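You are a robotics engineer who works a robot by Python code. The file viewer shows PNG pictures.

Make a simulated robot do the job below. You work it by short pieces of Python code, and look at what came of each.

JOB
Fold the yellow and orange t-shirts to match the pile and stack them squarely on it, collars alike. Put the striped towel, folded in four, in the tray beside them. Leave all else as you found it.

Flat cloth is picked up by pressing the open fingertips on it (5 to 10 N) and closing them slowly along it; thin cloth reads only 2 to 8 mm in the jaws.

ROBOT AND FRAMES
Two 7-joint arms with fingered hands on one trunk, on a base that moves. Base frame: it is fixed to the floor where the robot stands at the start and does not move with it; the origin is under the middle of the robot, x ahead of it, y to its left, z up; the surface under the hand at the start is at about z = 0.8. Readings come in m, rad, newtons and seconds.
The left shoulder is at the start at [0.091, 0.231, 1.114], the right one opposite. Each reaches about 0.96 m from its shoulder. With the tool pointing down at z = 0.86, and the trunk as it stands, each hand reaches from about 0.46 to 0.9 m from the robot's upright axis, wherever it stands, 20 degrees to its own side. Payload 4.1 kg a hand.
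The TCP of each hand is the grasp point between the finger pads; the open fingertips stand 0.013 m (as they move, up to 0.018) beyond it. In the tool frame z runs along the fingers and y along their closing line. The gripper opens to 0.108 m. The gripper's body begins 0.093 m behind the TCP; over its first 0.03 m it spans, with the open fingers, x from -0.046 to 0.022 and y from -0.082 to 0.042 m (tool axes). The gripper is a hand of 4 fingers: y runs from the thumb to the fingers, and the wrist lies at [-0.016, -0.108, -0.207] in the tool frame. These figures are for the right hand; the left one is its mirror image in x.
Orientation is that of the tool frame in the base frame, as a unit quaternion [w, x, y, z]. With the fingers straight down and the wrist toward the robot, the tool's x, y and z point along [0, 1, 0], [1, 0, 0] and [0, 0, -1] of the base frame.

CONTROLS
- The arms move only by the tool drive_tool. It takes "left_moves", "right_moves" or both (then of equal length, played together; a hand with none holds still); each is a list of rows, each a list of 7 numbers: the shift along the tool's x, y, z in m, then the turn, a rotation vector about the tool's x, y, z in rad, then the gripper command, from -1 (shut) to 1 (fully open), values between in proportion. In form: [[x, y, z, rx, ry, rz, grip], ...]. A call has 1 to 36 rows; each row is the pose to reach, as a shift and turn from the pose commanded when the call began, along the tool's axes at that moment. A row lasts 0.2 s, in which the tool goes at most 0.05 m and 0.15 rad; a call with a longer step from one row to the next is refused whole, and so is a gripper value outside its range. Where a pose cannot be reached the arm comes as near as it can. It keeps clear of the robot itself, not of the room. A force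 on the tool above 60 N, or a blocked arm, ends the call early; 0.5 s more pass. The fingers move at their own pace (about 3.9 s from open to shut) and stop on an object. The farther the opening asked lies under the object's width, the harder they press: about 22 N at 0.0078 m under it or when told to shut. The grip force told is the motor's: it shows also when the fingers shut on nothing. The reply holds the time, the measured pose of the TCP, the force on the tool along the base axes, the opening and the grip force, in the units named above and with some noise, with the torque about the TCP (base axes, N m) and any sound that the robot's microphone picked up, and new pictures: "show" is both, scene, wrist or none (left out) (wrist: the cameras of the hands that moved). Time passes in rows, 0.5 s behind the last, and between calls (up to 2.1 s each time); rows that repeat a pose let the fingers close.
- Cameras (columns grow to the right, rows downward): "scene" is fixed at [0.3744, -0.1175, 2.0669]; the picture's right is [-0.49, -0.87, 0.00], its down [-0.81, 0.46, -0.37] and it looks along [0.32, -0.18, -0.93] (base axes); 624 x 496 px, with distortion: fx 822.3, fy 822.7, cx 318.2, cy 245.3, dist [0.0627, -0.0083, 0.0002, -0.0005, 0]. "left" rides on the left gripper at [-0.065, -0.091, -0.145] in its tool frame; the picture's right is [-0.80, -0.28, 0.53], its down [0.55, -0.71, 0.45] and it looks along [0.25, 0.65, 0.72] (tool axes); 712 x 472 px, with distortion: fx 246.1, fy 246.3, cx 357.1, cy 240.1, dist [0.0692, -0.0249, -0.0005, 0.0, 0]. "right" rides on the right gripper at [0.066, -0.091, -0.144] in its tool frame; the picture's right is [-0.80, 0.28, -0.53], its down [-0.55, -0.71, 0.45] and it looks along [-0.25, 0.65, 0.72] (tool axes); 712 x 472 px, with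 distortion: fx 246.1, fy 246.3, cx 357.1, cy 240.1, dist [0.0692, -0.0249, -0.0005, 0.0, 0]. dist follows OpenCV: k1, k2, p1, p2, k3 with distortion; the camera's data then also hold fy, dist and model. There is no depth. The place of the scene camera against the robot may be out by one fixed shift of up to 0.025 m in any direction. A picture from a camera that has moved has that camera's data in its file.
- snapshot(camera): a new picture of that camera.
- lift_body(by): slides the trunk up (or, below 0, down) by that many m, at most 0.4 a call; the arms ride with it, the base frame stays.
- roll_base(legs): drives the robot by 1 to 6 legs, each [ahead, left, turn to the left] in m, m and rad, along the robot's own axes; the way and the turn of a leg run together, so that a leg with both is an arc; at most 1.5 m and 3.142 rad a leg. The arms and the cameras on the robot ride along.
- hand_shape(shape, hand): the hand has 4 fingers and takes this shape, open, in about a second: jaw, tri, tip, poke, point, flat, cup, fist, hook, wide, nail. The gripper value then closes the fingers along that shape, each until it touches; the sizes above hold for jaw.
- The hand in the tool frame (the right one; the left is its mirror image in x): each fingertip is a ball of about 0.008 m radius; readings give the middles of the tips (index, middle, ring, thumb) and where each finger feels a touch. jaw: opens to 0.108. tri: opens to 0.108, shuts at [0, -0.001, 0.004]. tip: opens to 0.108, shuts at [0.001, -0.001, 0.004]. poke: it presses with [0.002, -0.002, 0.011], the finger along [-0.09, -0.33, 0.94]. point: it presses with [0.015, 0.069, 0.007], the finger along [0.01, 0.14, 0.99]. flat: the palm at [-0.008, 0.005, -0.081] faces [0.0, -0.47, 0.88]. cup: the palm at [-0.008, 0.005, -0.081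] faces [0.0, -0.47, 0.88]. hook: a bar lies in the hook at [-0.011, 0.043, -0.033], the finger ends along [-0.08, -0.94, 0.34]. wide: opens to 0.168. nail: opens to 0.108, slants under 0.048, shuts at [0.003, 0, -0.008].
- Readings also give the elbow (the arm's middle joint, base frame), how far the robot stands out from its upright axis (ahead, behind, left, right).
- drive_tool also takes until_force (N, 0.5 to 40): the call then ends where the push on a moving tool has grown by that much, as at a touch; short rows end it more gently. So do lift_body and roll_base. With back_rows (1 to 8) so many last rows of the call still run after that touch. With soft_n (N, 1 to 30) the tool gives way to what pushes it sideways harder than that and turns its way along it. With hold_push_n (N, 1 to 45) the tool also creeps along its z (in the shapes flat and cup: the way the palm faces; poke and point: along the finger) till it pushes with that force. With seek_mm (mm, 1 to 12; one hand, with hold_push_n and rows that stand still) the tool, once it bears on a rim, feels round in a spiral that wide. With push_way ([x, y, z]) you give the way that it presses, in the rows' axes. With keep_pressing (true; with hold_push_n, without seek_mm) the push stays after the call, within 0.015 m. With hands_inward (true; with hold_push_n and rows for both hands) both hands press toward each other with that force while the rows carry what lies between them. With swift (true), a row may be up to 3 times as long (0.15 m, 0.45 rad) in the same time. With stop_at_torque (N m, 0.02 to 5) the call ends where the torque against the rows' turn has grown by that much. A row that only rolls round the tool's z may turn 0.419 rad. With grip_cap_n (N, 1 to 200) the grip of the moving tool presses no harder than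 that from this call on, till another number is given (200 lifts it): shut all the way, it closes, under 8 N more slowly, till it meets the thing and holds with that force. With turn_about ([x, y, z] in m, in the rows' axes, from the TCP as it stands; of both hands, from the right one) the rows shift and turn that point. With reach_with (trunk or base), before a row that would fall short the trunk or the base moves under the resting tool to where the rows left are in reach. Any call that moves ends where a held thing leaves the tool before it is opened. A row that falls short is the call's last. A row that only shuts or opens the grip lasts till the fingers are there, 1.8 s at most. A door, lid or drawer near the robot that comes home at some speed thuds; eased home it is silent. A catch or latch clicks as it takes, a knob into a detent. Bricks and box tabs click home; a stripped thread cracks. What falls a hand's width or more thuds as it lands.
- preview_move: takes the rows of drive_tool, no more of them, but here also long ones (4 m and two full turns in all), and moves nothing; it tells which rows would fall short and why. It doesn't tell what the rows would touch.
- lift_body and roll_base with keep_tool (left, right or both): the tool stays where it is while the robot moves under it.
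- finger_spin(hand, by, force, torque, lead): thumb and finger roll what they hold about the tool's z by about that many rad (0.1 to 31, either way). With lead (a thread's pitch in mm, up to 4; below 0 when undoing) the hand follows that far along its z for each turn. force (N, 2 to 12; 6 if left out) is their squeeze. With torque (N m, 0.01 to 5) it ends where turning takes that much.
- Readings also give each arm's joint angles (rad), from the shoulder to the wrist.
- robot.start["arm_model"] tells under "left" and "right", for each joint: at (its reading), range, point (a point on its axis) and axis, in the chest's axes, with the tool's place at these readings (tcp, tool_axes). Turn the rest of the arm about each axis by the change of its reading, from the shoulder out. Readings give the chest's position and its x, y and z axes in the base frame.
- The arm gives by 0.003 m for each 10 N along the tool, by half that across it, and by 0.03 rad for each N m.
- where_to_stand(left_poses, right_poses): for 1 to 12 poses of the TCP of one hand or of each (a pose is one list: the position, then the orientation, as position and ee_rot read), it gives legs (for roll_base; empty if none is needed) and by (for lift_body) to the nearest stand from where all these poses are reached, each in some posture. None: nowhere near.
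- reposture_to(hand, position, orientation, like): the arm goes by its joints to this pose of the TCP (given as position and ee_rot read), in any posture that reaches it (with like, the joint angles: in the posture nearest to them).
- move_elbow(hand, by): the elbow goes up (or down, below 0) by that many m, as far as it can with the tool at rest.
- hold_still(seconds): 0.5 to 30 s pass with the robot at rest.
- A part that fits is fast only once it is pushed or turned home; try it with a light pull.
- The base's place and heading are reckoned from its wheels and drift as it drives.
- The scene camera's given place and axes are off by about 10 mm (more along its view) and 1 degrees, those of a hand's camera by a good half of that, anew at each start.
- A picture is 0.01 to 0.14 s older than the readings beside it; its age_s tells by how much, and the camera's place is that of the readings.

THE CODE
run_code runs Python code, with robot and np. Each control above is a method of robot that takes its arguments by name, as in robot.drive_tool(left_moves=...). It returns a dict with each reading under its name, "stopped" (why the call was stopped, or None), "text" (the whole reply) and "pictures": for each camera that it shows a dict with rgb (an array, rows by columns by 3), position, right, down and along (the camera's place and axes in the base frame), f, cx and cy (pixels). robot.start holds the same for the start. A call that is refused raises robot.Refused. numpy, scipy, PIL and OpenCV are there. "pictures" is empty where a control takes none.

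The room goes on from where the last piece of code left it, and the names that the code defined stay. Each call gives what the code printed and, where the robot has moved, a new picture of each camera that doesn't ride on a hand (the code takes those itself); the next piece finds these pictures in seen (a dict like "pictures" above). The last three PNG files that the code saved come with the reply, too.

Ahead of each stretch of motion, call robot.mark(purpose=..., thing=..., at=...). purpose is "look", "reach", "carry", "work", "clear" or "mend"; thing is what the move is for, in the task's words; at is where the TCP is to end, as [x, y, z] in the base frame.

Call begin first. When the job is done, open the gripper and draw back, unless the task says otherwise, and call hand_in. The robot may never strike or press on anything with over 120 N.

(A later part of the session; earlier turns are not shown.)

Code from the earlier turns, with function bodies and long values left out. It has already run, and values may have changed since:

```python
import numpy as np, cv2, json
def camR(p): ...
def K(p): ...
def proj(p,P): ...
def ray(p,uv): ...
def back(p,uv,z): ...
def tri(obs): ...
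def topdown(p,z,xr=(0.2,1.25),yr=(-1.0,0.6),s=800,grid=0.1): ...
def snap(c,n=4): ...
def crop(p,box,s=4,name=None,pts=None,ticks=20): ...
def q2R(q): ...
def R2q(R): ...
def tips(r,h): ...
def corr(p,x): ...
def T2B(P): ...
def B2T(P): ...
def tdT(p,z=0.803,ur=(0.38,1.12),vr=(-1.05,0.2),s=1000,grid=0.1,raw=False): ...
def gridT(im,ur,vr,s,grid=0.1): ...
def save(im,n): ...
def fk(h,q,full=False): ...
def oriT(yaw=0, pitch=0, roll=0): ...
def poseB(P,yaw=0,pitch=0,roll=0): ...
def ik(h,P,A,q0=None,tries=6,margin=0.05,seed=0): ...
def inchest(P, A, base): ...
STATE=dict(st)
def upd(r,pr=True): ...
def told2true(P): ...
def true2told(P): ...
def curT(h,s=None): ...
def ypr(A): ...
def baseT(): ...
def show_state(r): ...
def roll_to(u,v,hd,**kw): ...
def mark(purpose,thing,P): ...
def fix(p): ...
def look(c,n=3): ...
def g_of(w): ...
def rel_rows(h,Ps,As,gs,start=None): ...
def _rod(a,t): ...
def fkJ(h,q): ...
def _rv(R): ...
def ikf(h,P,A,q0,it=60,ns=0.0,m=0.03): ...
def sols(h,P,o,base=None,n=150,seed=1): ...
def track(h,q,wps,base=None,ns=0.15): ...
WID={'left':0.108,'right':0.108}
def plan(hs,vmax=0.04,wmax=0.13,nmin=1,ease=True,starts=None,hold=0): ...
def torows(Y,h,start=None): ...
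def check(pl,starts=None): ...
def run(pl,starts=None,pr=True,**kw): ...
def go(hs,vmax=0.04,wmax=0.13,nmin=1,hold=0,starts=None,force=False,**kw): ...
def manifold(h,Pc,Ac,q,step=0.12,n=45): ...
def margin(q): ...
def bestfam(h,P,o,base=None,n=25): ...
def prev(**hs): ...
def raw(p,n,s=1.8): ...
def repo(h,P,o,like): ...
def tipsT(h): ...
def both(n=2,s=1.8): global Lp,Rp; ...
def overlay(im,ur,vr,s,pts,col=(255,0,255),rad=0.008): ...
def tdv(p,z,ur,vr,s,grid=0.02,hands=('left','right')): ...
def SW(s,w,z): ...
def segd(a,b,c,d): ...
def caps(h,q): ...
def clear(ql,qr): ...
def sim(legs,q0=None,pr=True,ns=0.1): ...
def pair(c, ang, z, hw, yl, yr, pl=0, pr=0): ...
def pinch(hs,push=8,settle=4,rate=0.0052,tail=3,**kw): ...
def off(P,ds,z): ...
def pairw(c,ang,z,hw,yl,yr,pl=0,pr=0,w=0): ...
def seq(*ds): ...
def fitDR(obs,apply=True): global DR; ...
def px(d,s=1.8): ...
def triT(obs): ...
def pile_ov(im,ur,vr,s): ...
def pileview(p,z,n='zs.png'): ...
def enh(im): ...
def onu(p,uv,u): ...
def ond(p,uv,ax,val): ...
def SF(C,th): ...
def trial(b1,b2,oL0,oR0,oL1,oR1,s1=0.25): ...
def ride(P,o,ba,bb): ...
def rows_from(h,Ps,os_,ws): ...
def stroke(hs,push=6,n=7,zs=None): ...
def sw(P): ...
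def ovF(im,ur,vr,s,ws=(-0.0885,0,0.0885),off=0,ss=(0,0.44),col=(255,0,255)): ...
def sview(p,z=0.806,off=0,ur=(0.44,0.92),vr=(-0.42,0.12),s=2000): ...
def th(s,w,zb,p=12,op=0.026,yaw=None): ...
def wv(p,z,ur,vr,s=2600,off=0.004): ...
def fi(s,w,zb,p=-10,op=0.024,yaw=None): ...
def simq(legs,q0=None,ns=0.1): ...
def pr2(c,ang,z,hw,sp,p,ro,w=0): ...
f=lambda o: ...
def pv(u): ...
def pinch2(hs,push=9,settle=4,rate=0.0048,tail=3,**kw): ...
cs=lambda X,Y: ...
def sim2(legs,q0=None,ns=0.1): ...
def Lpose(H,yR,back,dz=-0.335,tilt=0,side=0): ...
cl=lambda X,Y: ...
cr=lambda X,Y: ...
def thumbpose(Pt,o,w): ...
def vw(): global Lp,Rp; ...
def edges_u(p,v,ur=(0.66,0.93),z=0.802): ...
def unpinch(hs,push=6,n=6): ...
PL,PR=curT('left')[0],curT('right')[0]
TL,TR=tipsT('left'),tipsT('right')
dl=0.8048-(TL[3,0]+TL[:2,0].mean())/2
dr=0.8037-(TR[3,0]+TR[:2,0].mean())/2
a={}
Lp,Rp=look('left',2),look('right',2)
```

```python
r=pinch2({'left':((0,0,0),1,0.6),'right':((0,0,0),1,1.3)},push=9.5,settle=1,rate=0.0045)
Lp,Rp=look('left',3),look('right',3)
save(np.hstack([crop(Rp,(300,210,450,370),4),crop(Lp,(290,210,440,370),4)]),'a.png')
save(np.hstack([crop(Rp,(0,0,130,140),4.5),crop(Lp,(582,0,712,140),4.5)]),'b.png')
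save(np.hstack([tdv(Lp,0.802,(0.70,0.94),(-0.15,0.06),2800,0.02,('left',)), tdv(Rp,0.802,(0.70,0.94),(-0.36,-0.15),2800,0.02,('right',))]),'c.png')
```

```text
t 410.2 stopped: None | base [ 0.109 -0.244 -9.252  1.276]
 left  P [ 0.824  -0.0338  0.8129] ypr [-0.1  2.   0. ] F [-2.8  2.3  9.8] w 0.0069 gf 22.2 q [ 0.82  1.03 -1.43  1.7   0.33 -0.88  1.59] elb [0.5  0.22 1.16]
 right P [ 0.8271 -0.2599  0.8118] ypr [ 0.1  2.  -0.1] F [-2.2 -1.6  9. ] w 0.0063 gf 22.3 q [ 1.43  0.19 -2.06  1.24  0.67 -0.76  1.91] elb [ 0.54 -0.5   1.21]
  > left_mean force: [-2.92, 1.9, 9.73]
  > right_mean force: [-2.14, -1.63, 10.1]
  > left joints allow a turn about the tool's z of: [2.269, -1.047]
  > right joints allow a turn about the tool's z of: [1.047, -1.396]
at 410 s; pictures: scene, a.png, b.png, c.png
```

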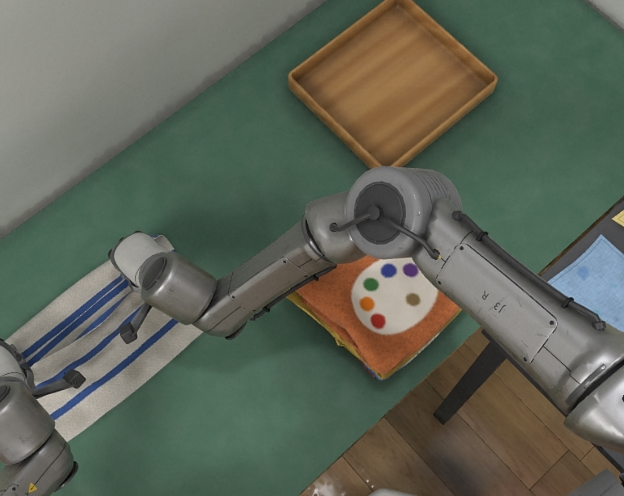

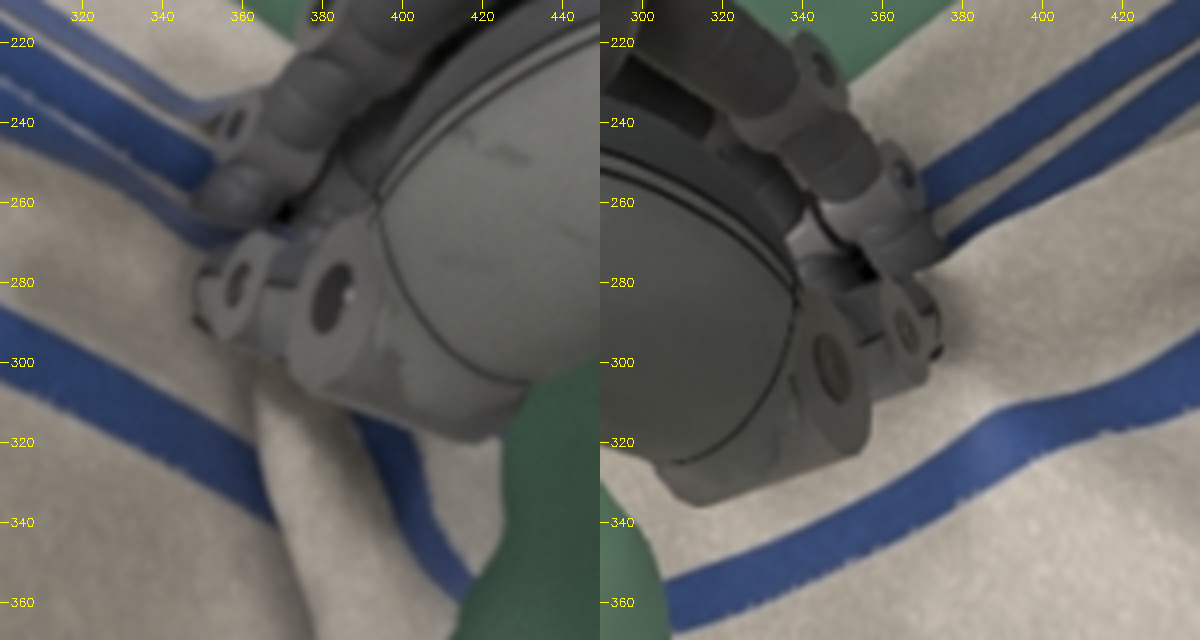

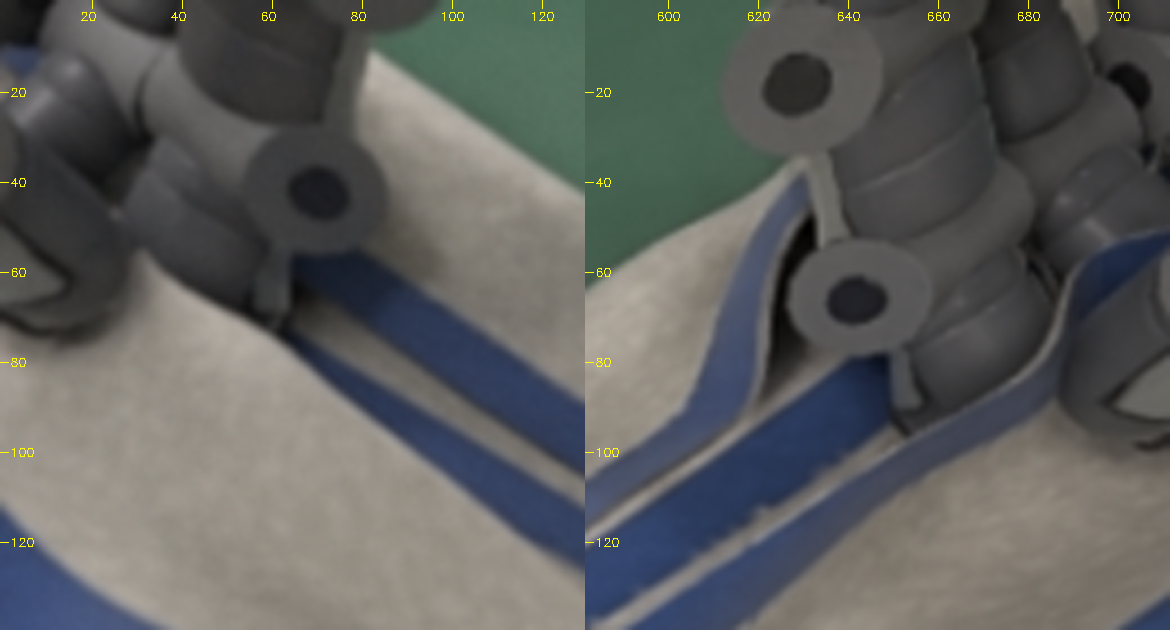

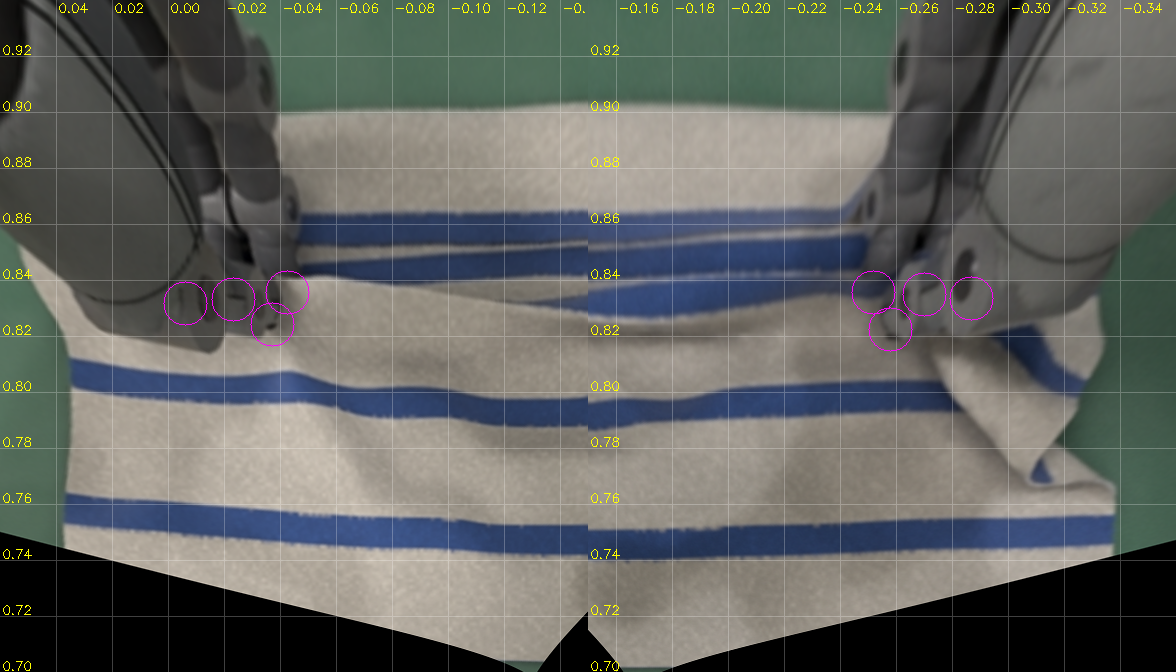

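```python
PL,PR=curT('left')[0],curT('right')[0]
mark('work','striped towel',(0.815,-0.261,0.975))
LW=[((0.824,-0.0338,0.835),(0,1,0),0),((0.82,-0.033,0.90),(0,0,0),0),((0.815,-0.033,0.975),(0,0,0),0)]
RW=[((0.826,-0.260,0.835),(0,1,0),0),((0.82,-0.261,0.90),(0,0,0),0),((0.815,-0.261,0.975),(0,0,0),0)]
r=go({'left':LW,'right':RW},vmax=0.016,hold=3)
both(2)
```

```text
preview 15 rows: ['every row is in reach']
t 413.7 stopped: None | base [ 0.109 -0.244 -9.252  1.276]
 left  P [ 0.8156 -0.033   0.9696] ypr [-0.  -0.2  0.1] F [-1.2  0.9 -0.1] w 0.0066 gf 22.0 q [ 1.05  1.24 -1.37  2.01  0.66 -1.07  1.47] elb [0.5  0.25 1.26]
 right P [ 0.8154 -0.2608  0.9708] ypr [ 0.1 -0.3  0.4] F [-0.4 -1.6  0.7] w 0.0017 gf 21.3 q [ 1.72  0.38 -1.95  1.59  0.92 -0.88  1.82] elb [ 0.54 -0.53  1.34]
  > left_mean force: [-1.24, 0.88, -0.03]
  > right_mean force: [-0.5, -1.41, 0.81]
  > left joints allow a turn about the tool's z of: [0.873, -1.222]
  > right joints allow a turn about the tool's z of: [1.222, -0.873]
at 414 s; pictures: scene, zl.png, zr.png
```

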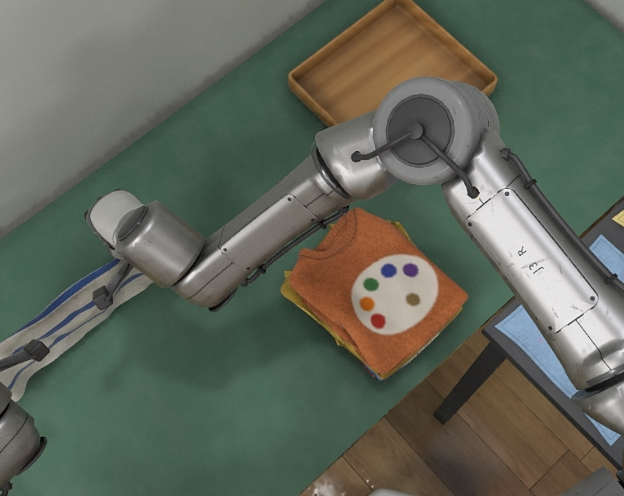

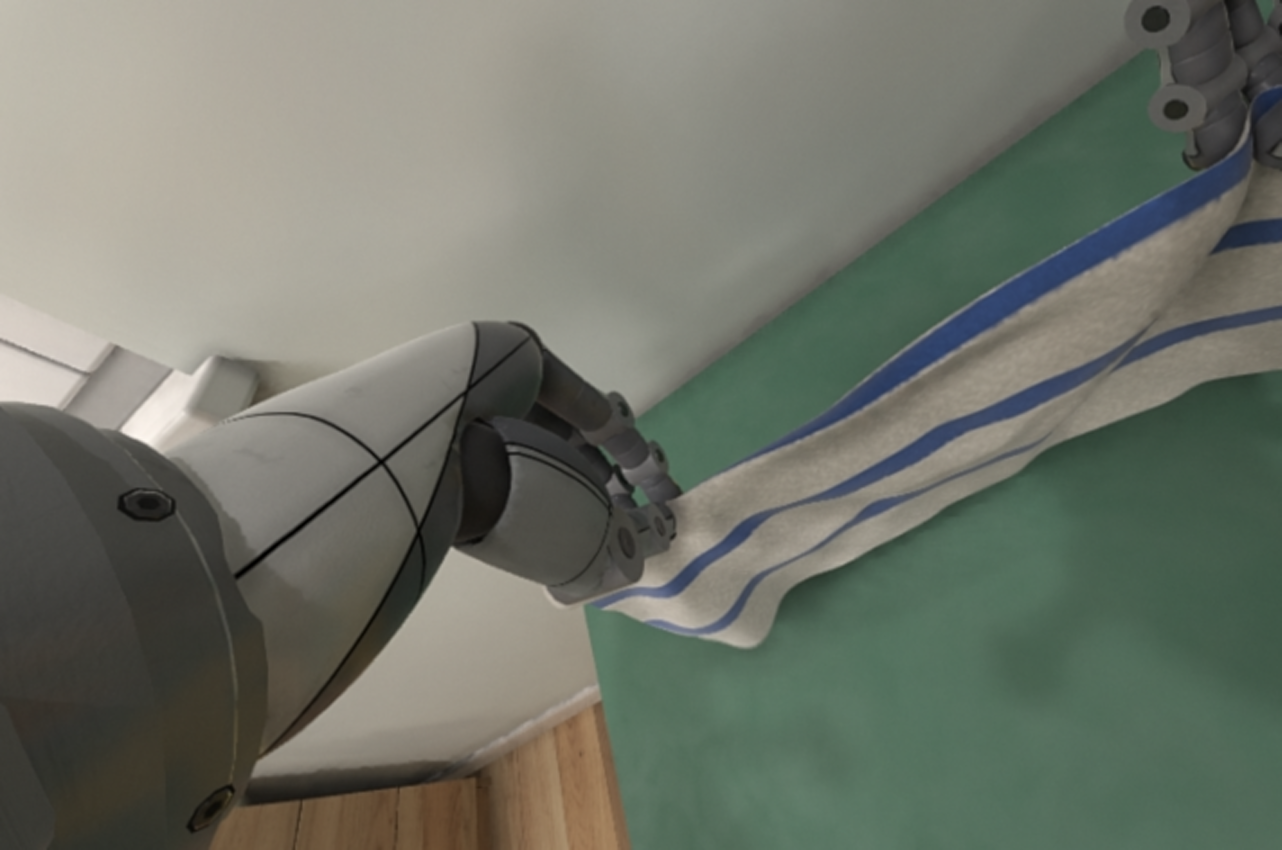

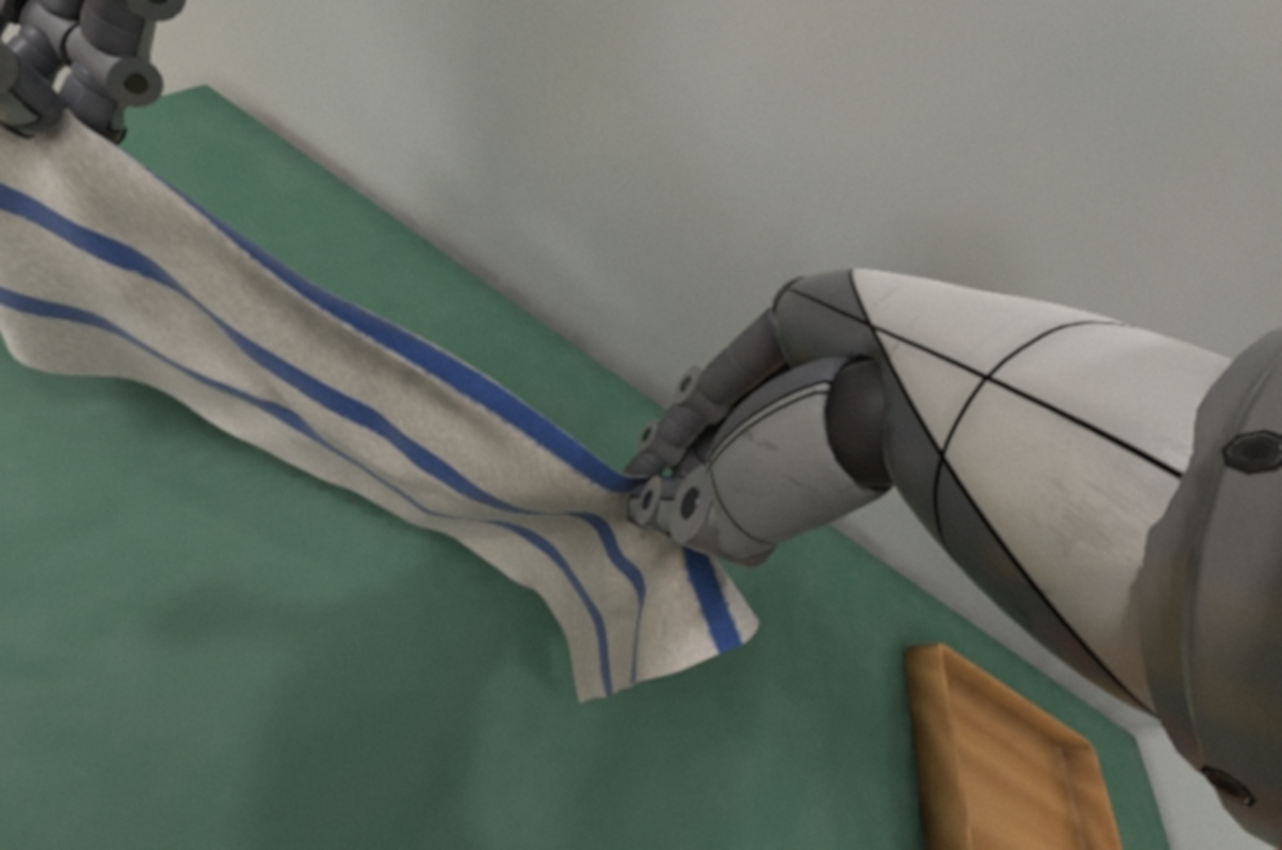

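```python
UZ=[(0.805,0.950),(0.782,0.933),(0.745,0.910),(0.70,0.872),(0.668,0.842)]
PT=[0,2,6,13,18]
LW=[((u,-0.032,z),(0,p,0),0) for (u,z),p in zip(UZ,PT)]
RW=[((u,-0.262,z),(0,p,0),0) for (u,z),p in zip(UZ,PT)]
mark('work','striped towel',RW[-1][0])
r=go({'left':LW,'right':RW},vmax=0.018,hold=1)
both(2)
Sp=look('scene',2); ur,vr=(0.58,0.88),(-0.40,0.10); save(tdT(Sp,0.804,ur,vr,2400,0.02),'a.png')
```

```text
preview 14 rows: ['every row is in reach']
t 418.0 stopped: None | base [ 0.109 -0.244 -9.252  1.276]
 left  P [ 0.6679 -0.0331  0.8421] ypr [ 0.3 17.8 -0.1] F [0.  0.  0.4] w 0.0066 gf 21.8 q [ 0.52  1.17 -1.46  2.15 -0.36 -1.23  1.94] elb [0.41 0.29 1.14]
 right P [ 0.6682 -0.2622  0.843 ] ypr [-0.1 17.9 -0.5] F [-0.4 -0.7  2. ] w 0.0017 gf 21.8 q [ 1.41  0.3  -2.15  1.88  0.15 -1.42  2.39] elb [ 0.54 -0.54  1.21]
  > left joints allow a turn about the tool's z of: [5.934, -1.047]
  > right joints allow a turn about the tool's z of: [1.222, -4.712]
at 418 s; pictures: scene, zl.png, zr.png, a.png
```

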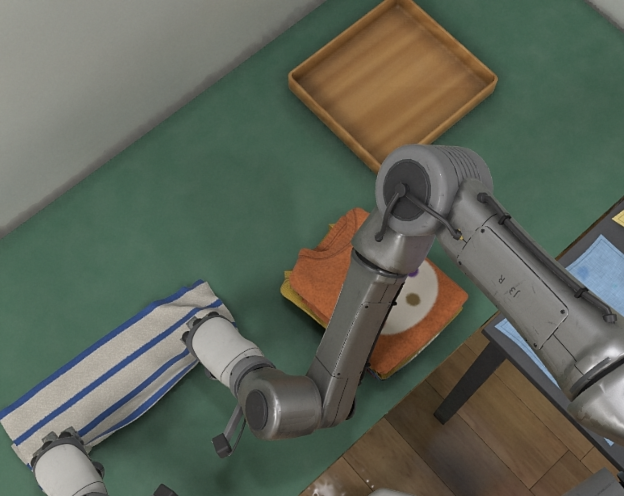

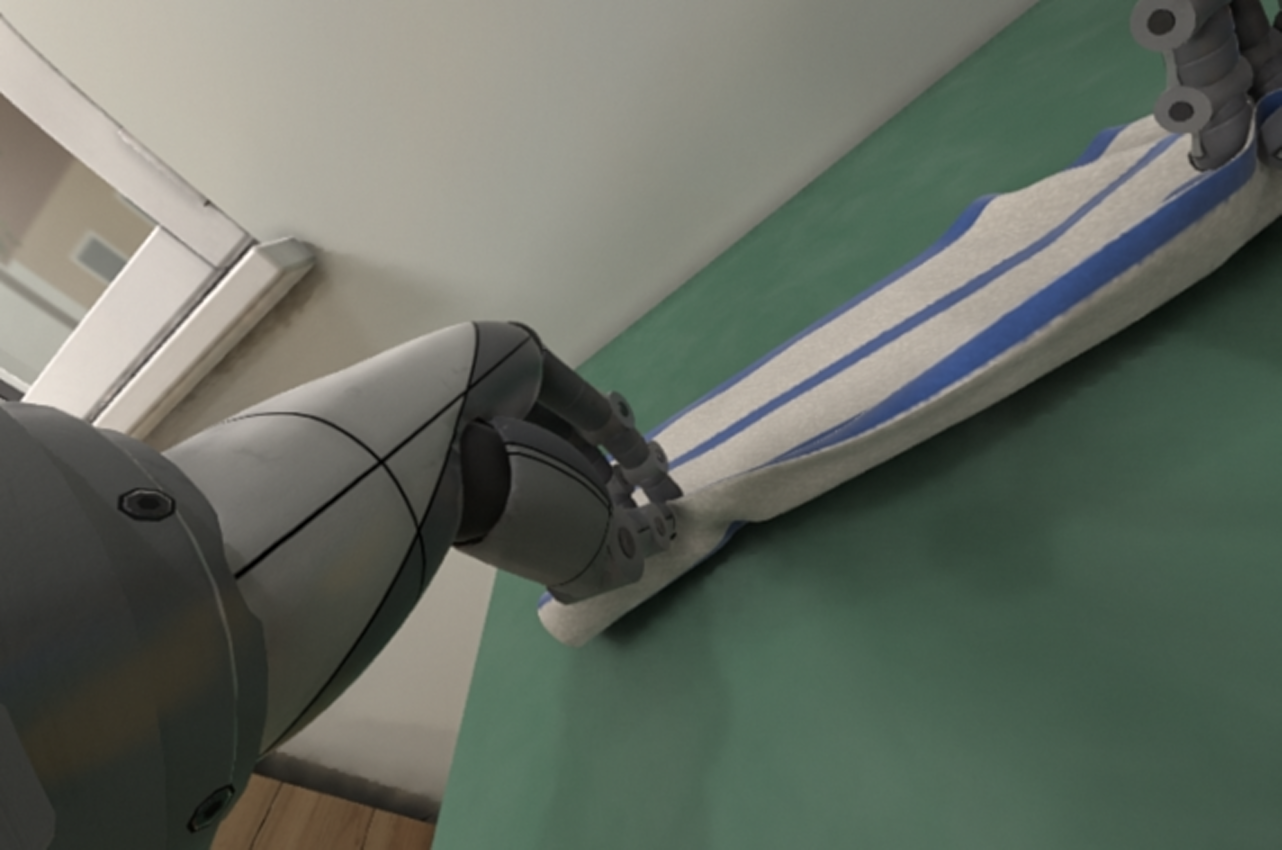

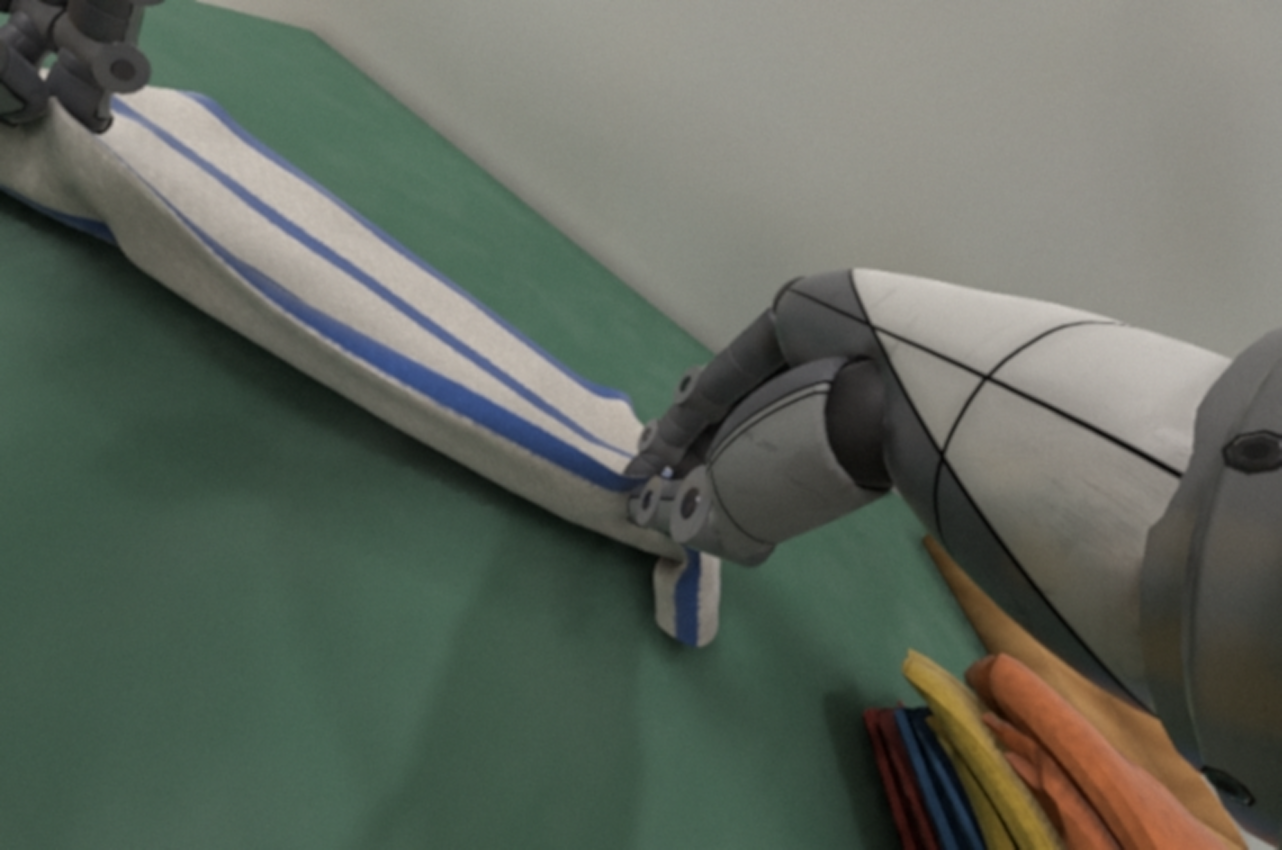

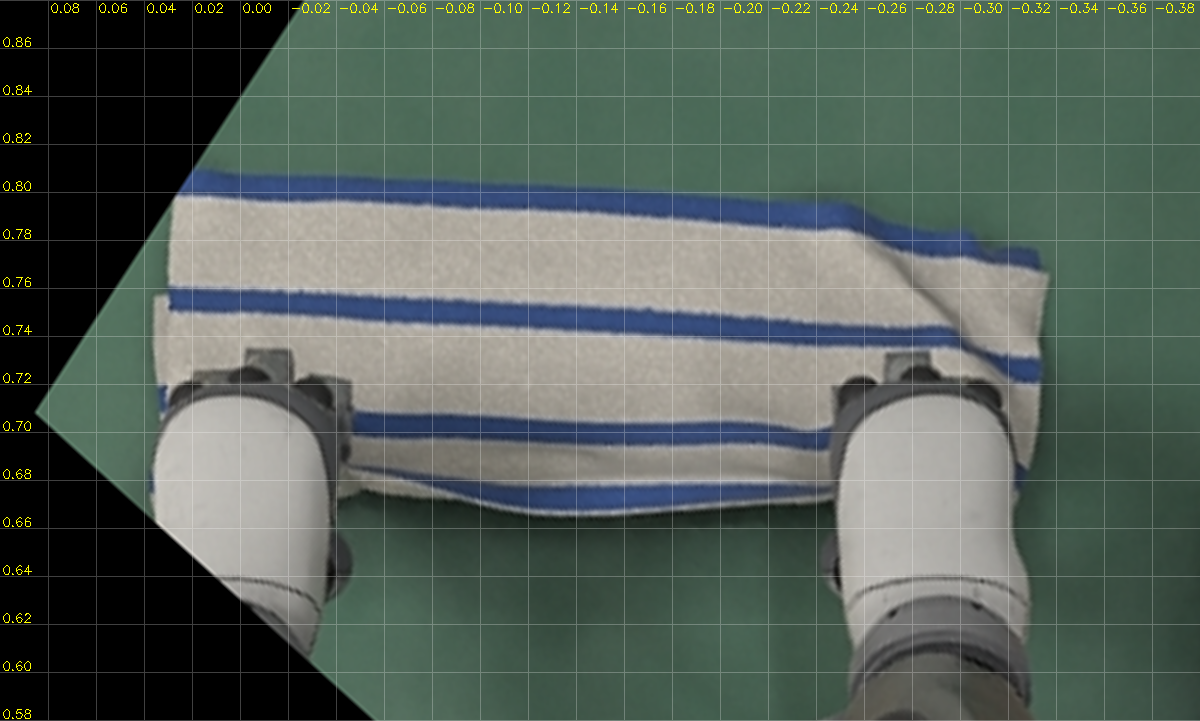

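```python
UZ=[(0.650,0.829,0),(0.632,0.831,0.022),(0.612,0.842,0.034),(0.615,0.885,0.040)]
PT=[21,18,14,10]
LW=[((u,-0.032,z),(0,p,0),w) for (u,z,w),p in zip(UZ,PT)]
RW=[((u,-0.263,z),(0,p,0),w) for (u,z,w),p in zip(UZ,PT)]
LW.append(((0.69,-0.01,0.925),(8,2,0),0.040)); RW.append(((0.655,-0.262,0.925),(4,3,0),0.040))
mark('clear','striped towel',RW[-1][0])
r=go({'left':LW,'right':RW},vmax=0.022,hold=1)
both(2)
Sp=look('scene',2); save(tdT(Sp,0.804,ur,vr,2400,0.02),'a.png')
```

```text
preview 15 rows: ['every row is in reach']
t 421.7 stopped: None | base [ 0.109 -0.244 -9.252  1.275]
 left  P [ 0.6897 -0.0095  0.9256] ypr [7.9 2.  0.1] F [-0.8  0.3 -0.8] w 0.0386 gf 0.0 q [ 0.76  1.33 -1.35  2.33  0.31 -1.29  1.79] elb [0.44 0.3  1.22]
 right P [ 0.6551 -0.2622  0.9249] ypr [3.8 3.1 0.3] F [-1.6 -0.5  0.6] w 0.0373 gf 0.0 q [ 1.55  0.47 -1.96  2.08  0.49 -1.24  2.13] elb [ 0.54 -0.58  1.29]
  > left joints allow a turn about the tool's z of: [1.222, -1.222]
  > right joints allow a turn about the tool's z of: [1.396, -3.84]
at 422 s; pictures: scene, zl.png, zr.png, a.png
```

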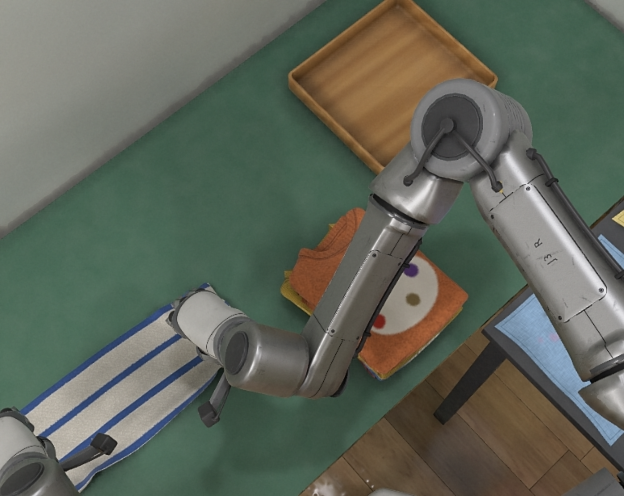

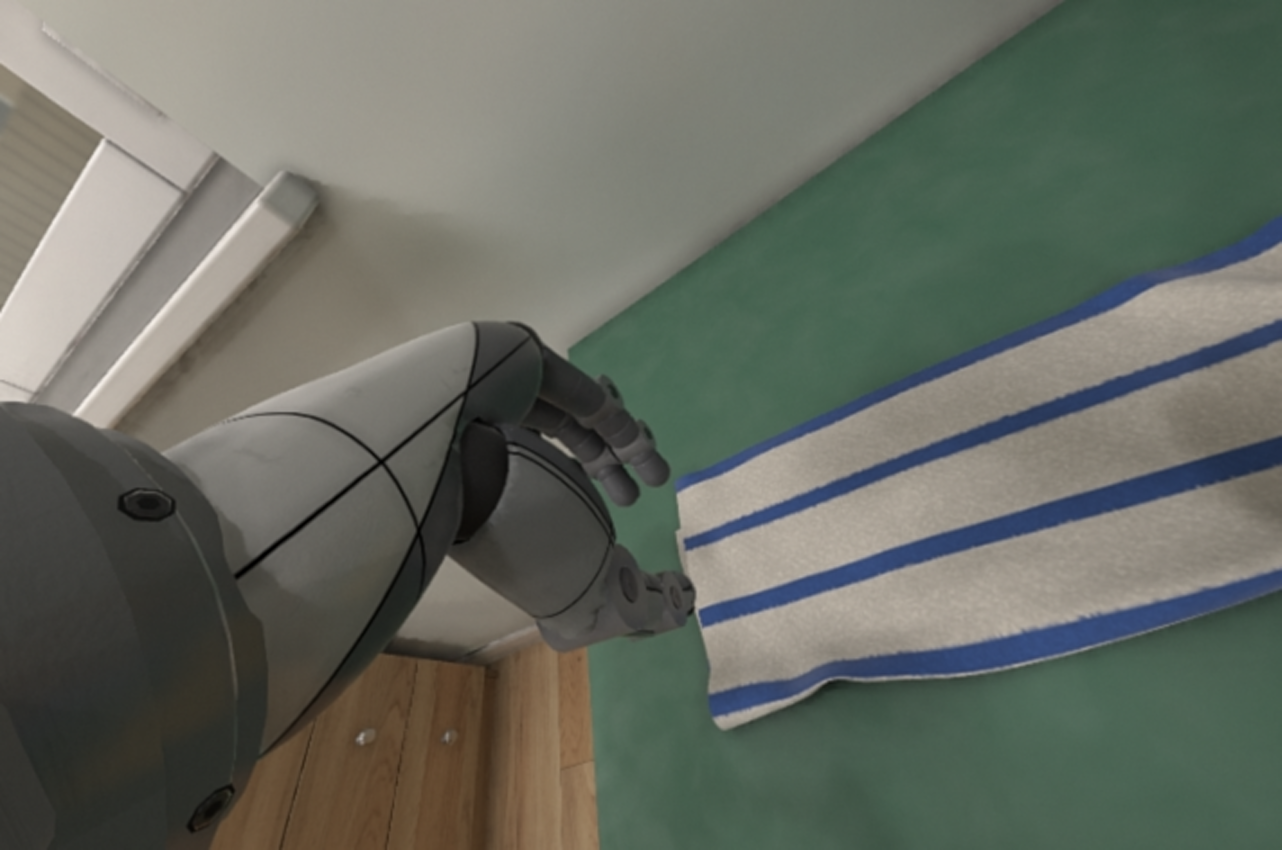

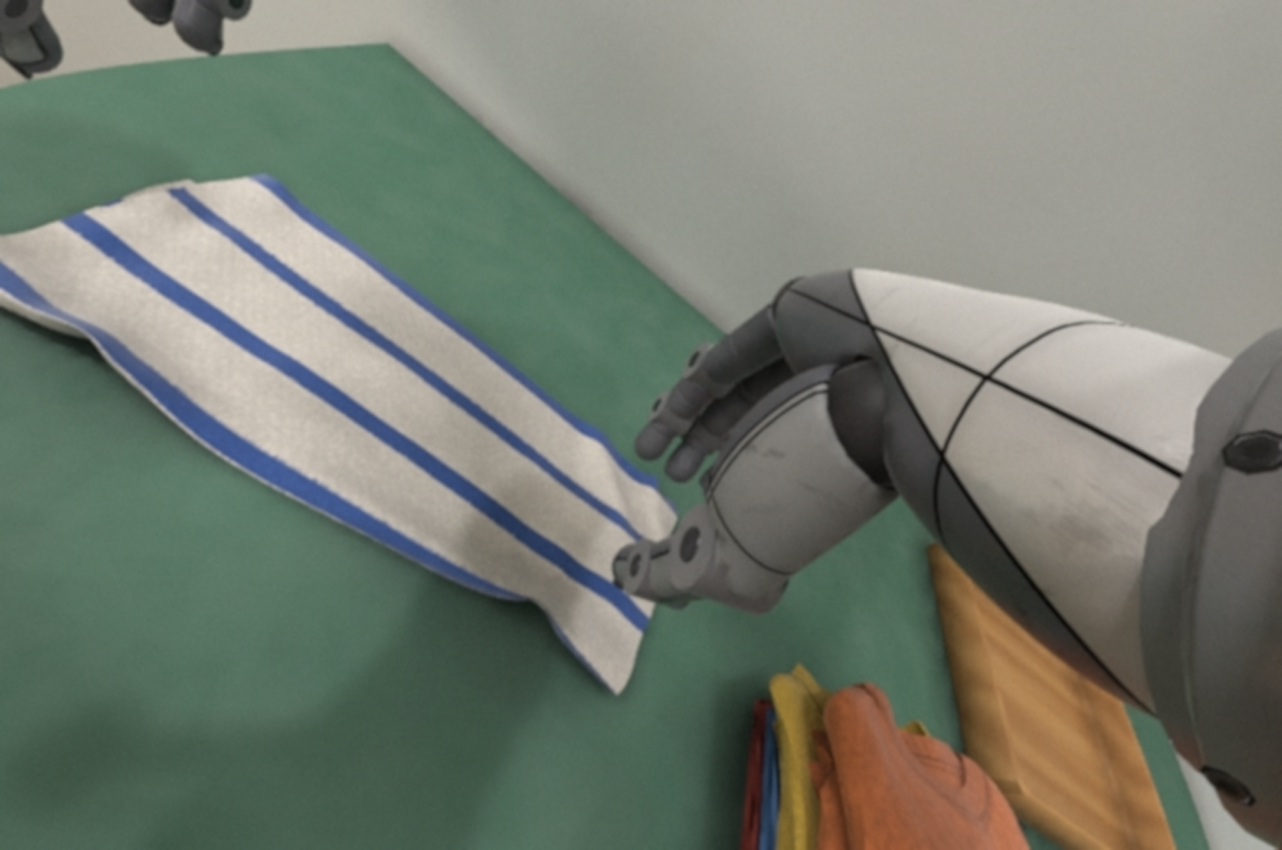

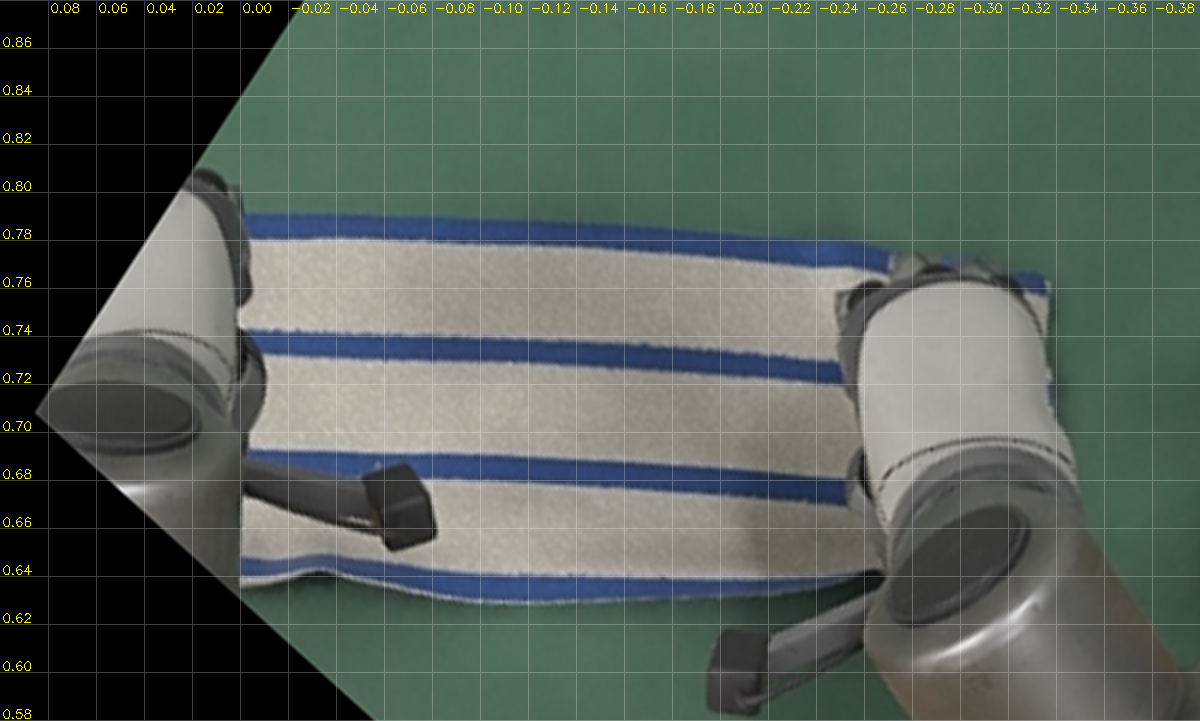

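```python
Lp,Rp=look('left',4),look('right',4)
save(np.hstack([tdv(Lp,0.805,(0.60,0.84),(-0.14,0.07),3000,0.02,('left',)), tdv(Rp,0.805,(0.60,0.84),(-0.37,-0.16),3000,0.02,('right',))]),'a.png')
crop(Lp,(350,250,500,420),6,'b.png'); crop(Rp,(0,80,180,210),6,'c.png')
```

```text
at 422 s; pictures: a.png, b.png, c.png
```

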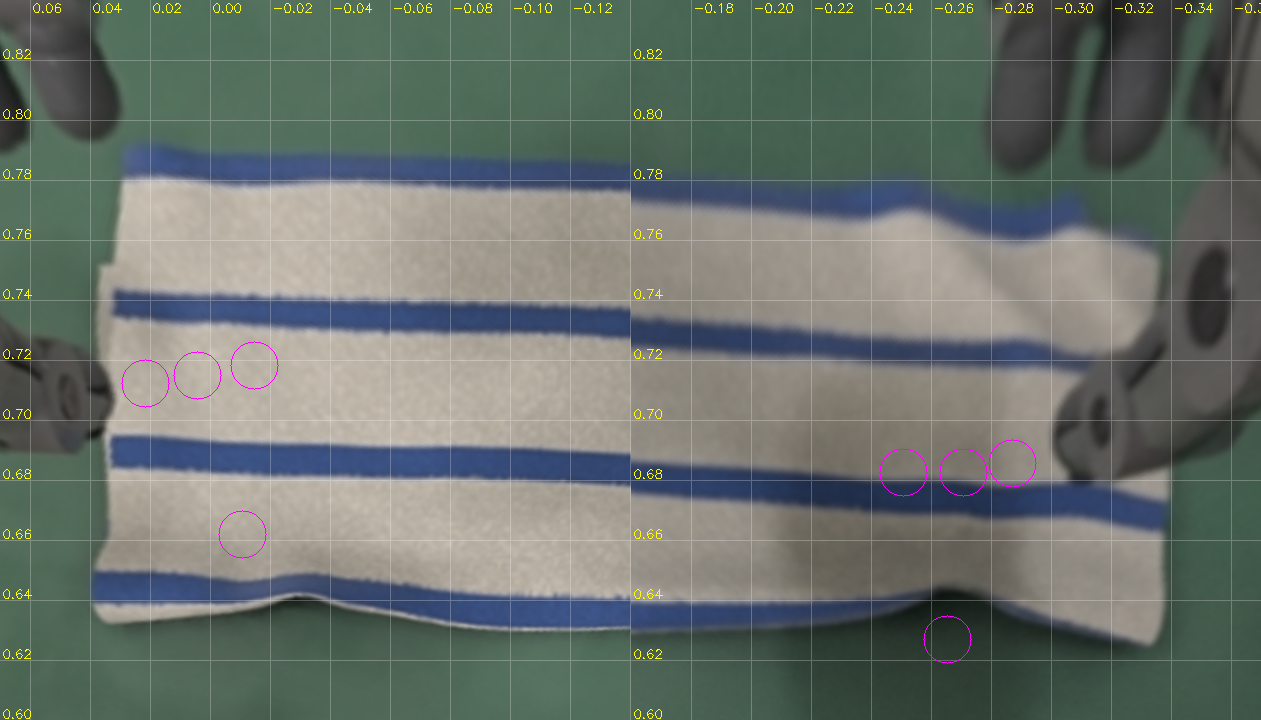

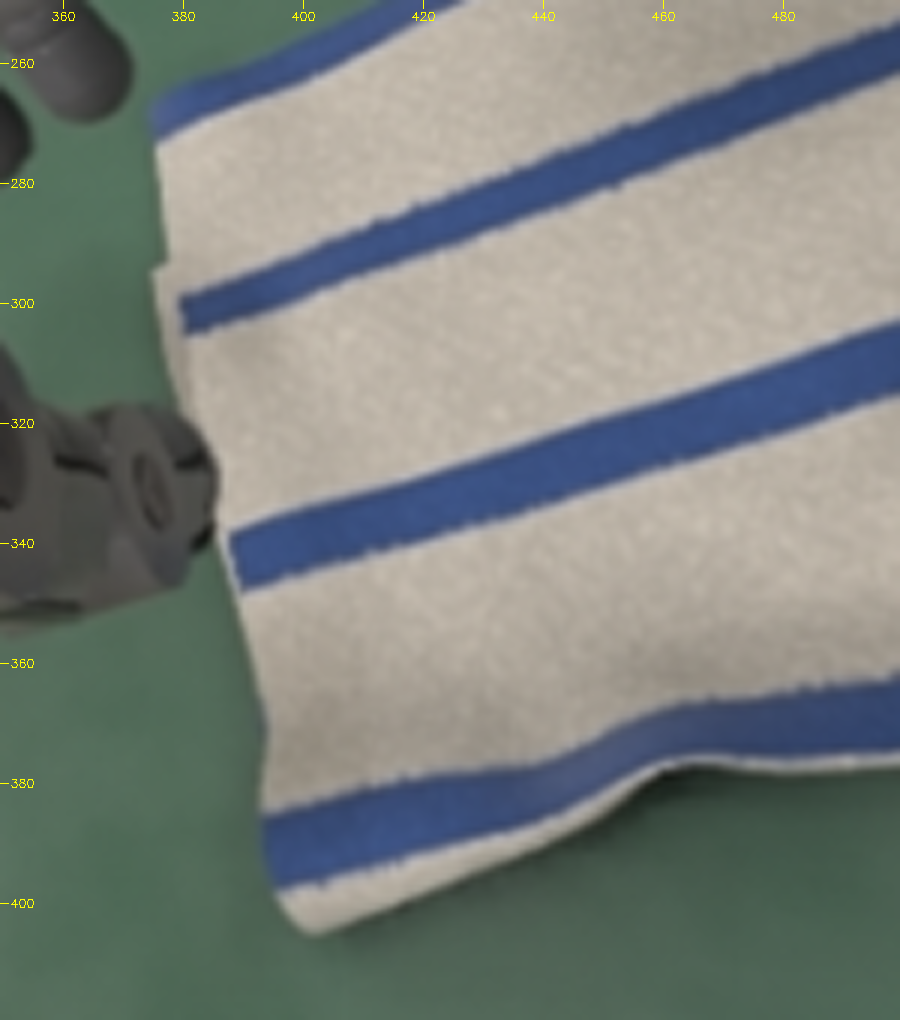

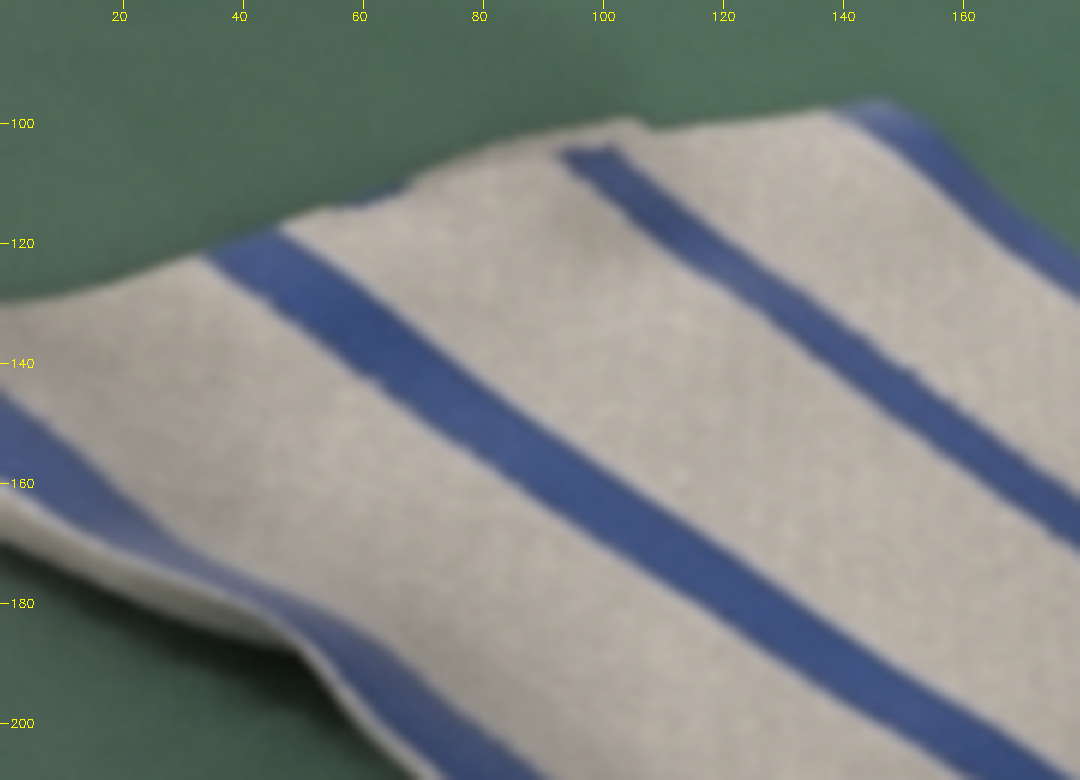

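```python
mark('mend','striped towel',(0.754,0.008,0.815))
r=go({'left':[((0.735,0.003,0.87),(2,-1,0),0.043),((0.7535,0.0085,0.831),(0,-1.8,0),0.044)]},vmax=0.03,hold=1)
Lp=look('left',3); print(tipsT('left'))
save(tdv(Lp,0.803,(0.68,0.84),(-0.10,0.07),5000,0.02,('left',)),'a.png')
print(edges_u(Lp,-0.02,(0.66,0.82),0.803),edges_u(Lp,-0.03,(0.66,0.82),0.803))
```

```text
preview 6 rows: ['every row is in reach']
t 423.0 stopped: None | base [ 0.109 -0.244 -9.252  1.276]
 left  P [0.7541 0.0077 0.8306] ypr [ 0.2 -1.9 -0.2] F [-1.6  1.3  1.1] w 0.0426 gf 0.1 q [ 0.74  1.21 -1.4   1.94  0.34 -0.92  1.6 ] elb [0.46 0.27 1.18]
 right P [ 0.6551 -0.2622  0.9247] ypr [3.8 3.2 0.3] F [-1.2 -0.7  1.5] w 0.0373 gf 0.0 q [ 1.55  0.47 -1.96  2.08  0.48 -1.24  2.13] elb [ 0.54 -0.58  1.29]
  > left joints allow a turn about the tool's z of: [6.283, -1.92]
[[ 0.7831 -0.0008  0.8251]
 [ 0.7834  0.0174  0.8248]
 [ 0.784   0.0341  0.8285]
 [ 0.7243  0.0098  0.8288]]
[0.6827 0.6937 0.7327 0.7427 0.7807 0.7922] [0.6827 0.6937 0.7322 0.7422 0.7812 0.7927]
at 423 s; pictures: scene, a.png
```

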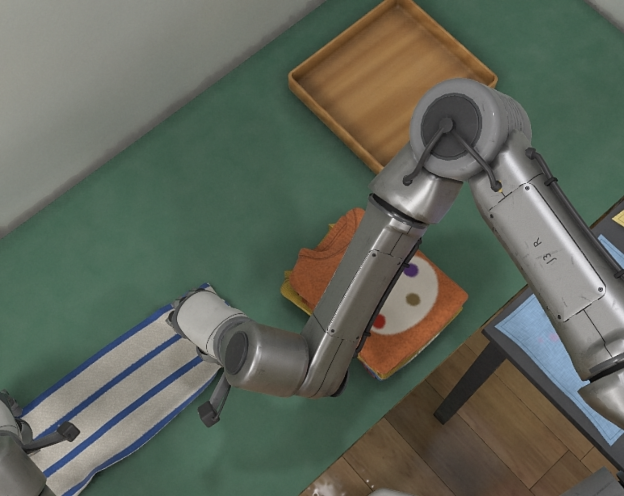

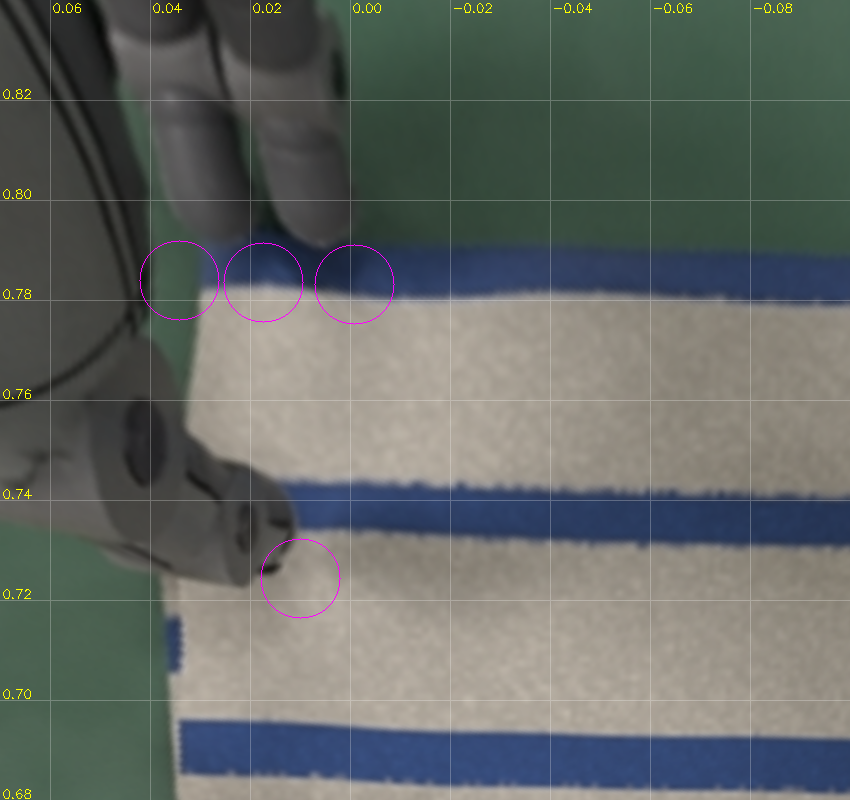

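```python
r=pinch2({'left':((0.001,0,-0.0165),-1,1.4)},push=8.5,settle=4,rate=0.0045)
Lp,Rp=look('left',3),look('right',3)
crop(Lp,(290,200,470,380),5,'a.png'); crop(Rp,(0,20,220,200),5,'b.png')
```

```text
t 427.5 stopped: None | base [ 0.109 -0.244 -9.252  1.276]
 left  P [0.736  0.0077 0.8135] ypr [ 0.1  0.1 -0.3] F [ 0.4  1.2 10.1] w 0.0073 gf 22.0 q [ 0.65  1.19 -1.37  1.95  0.22 -0.93  1.65] elb [0.44 0.28 1.17]
 right P [ 0.655  -0.2622  0.9249] ypr [3.8 3.2 0.3] F [-0.4 -0.8  1. ] w 0.0373 gf 0.0 q [ 1.55  0.47 -1.96  2.08  0.49 -1.24  2.13] elb [ 0.54 -0.58  1.29]
  > left_mean force: [1.42, 0.6, 9.96]
  > right_mean force: [-0.36, -0.86, 1.09]
  > left joints allow a turn about the tool's z of: [6.283, -1.92]
at 428 s; pictures: scene, a.png, b.png
```

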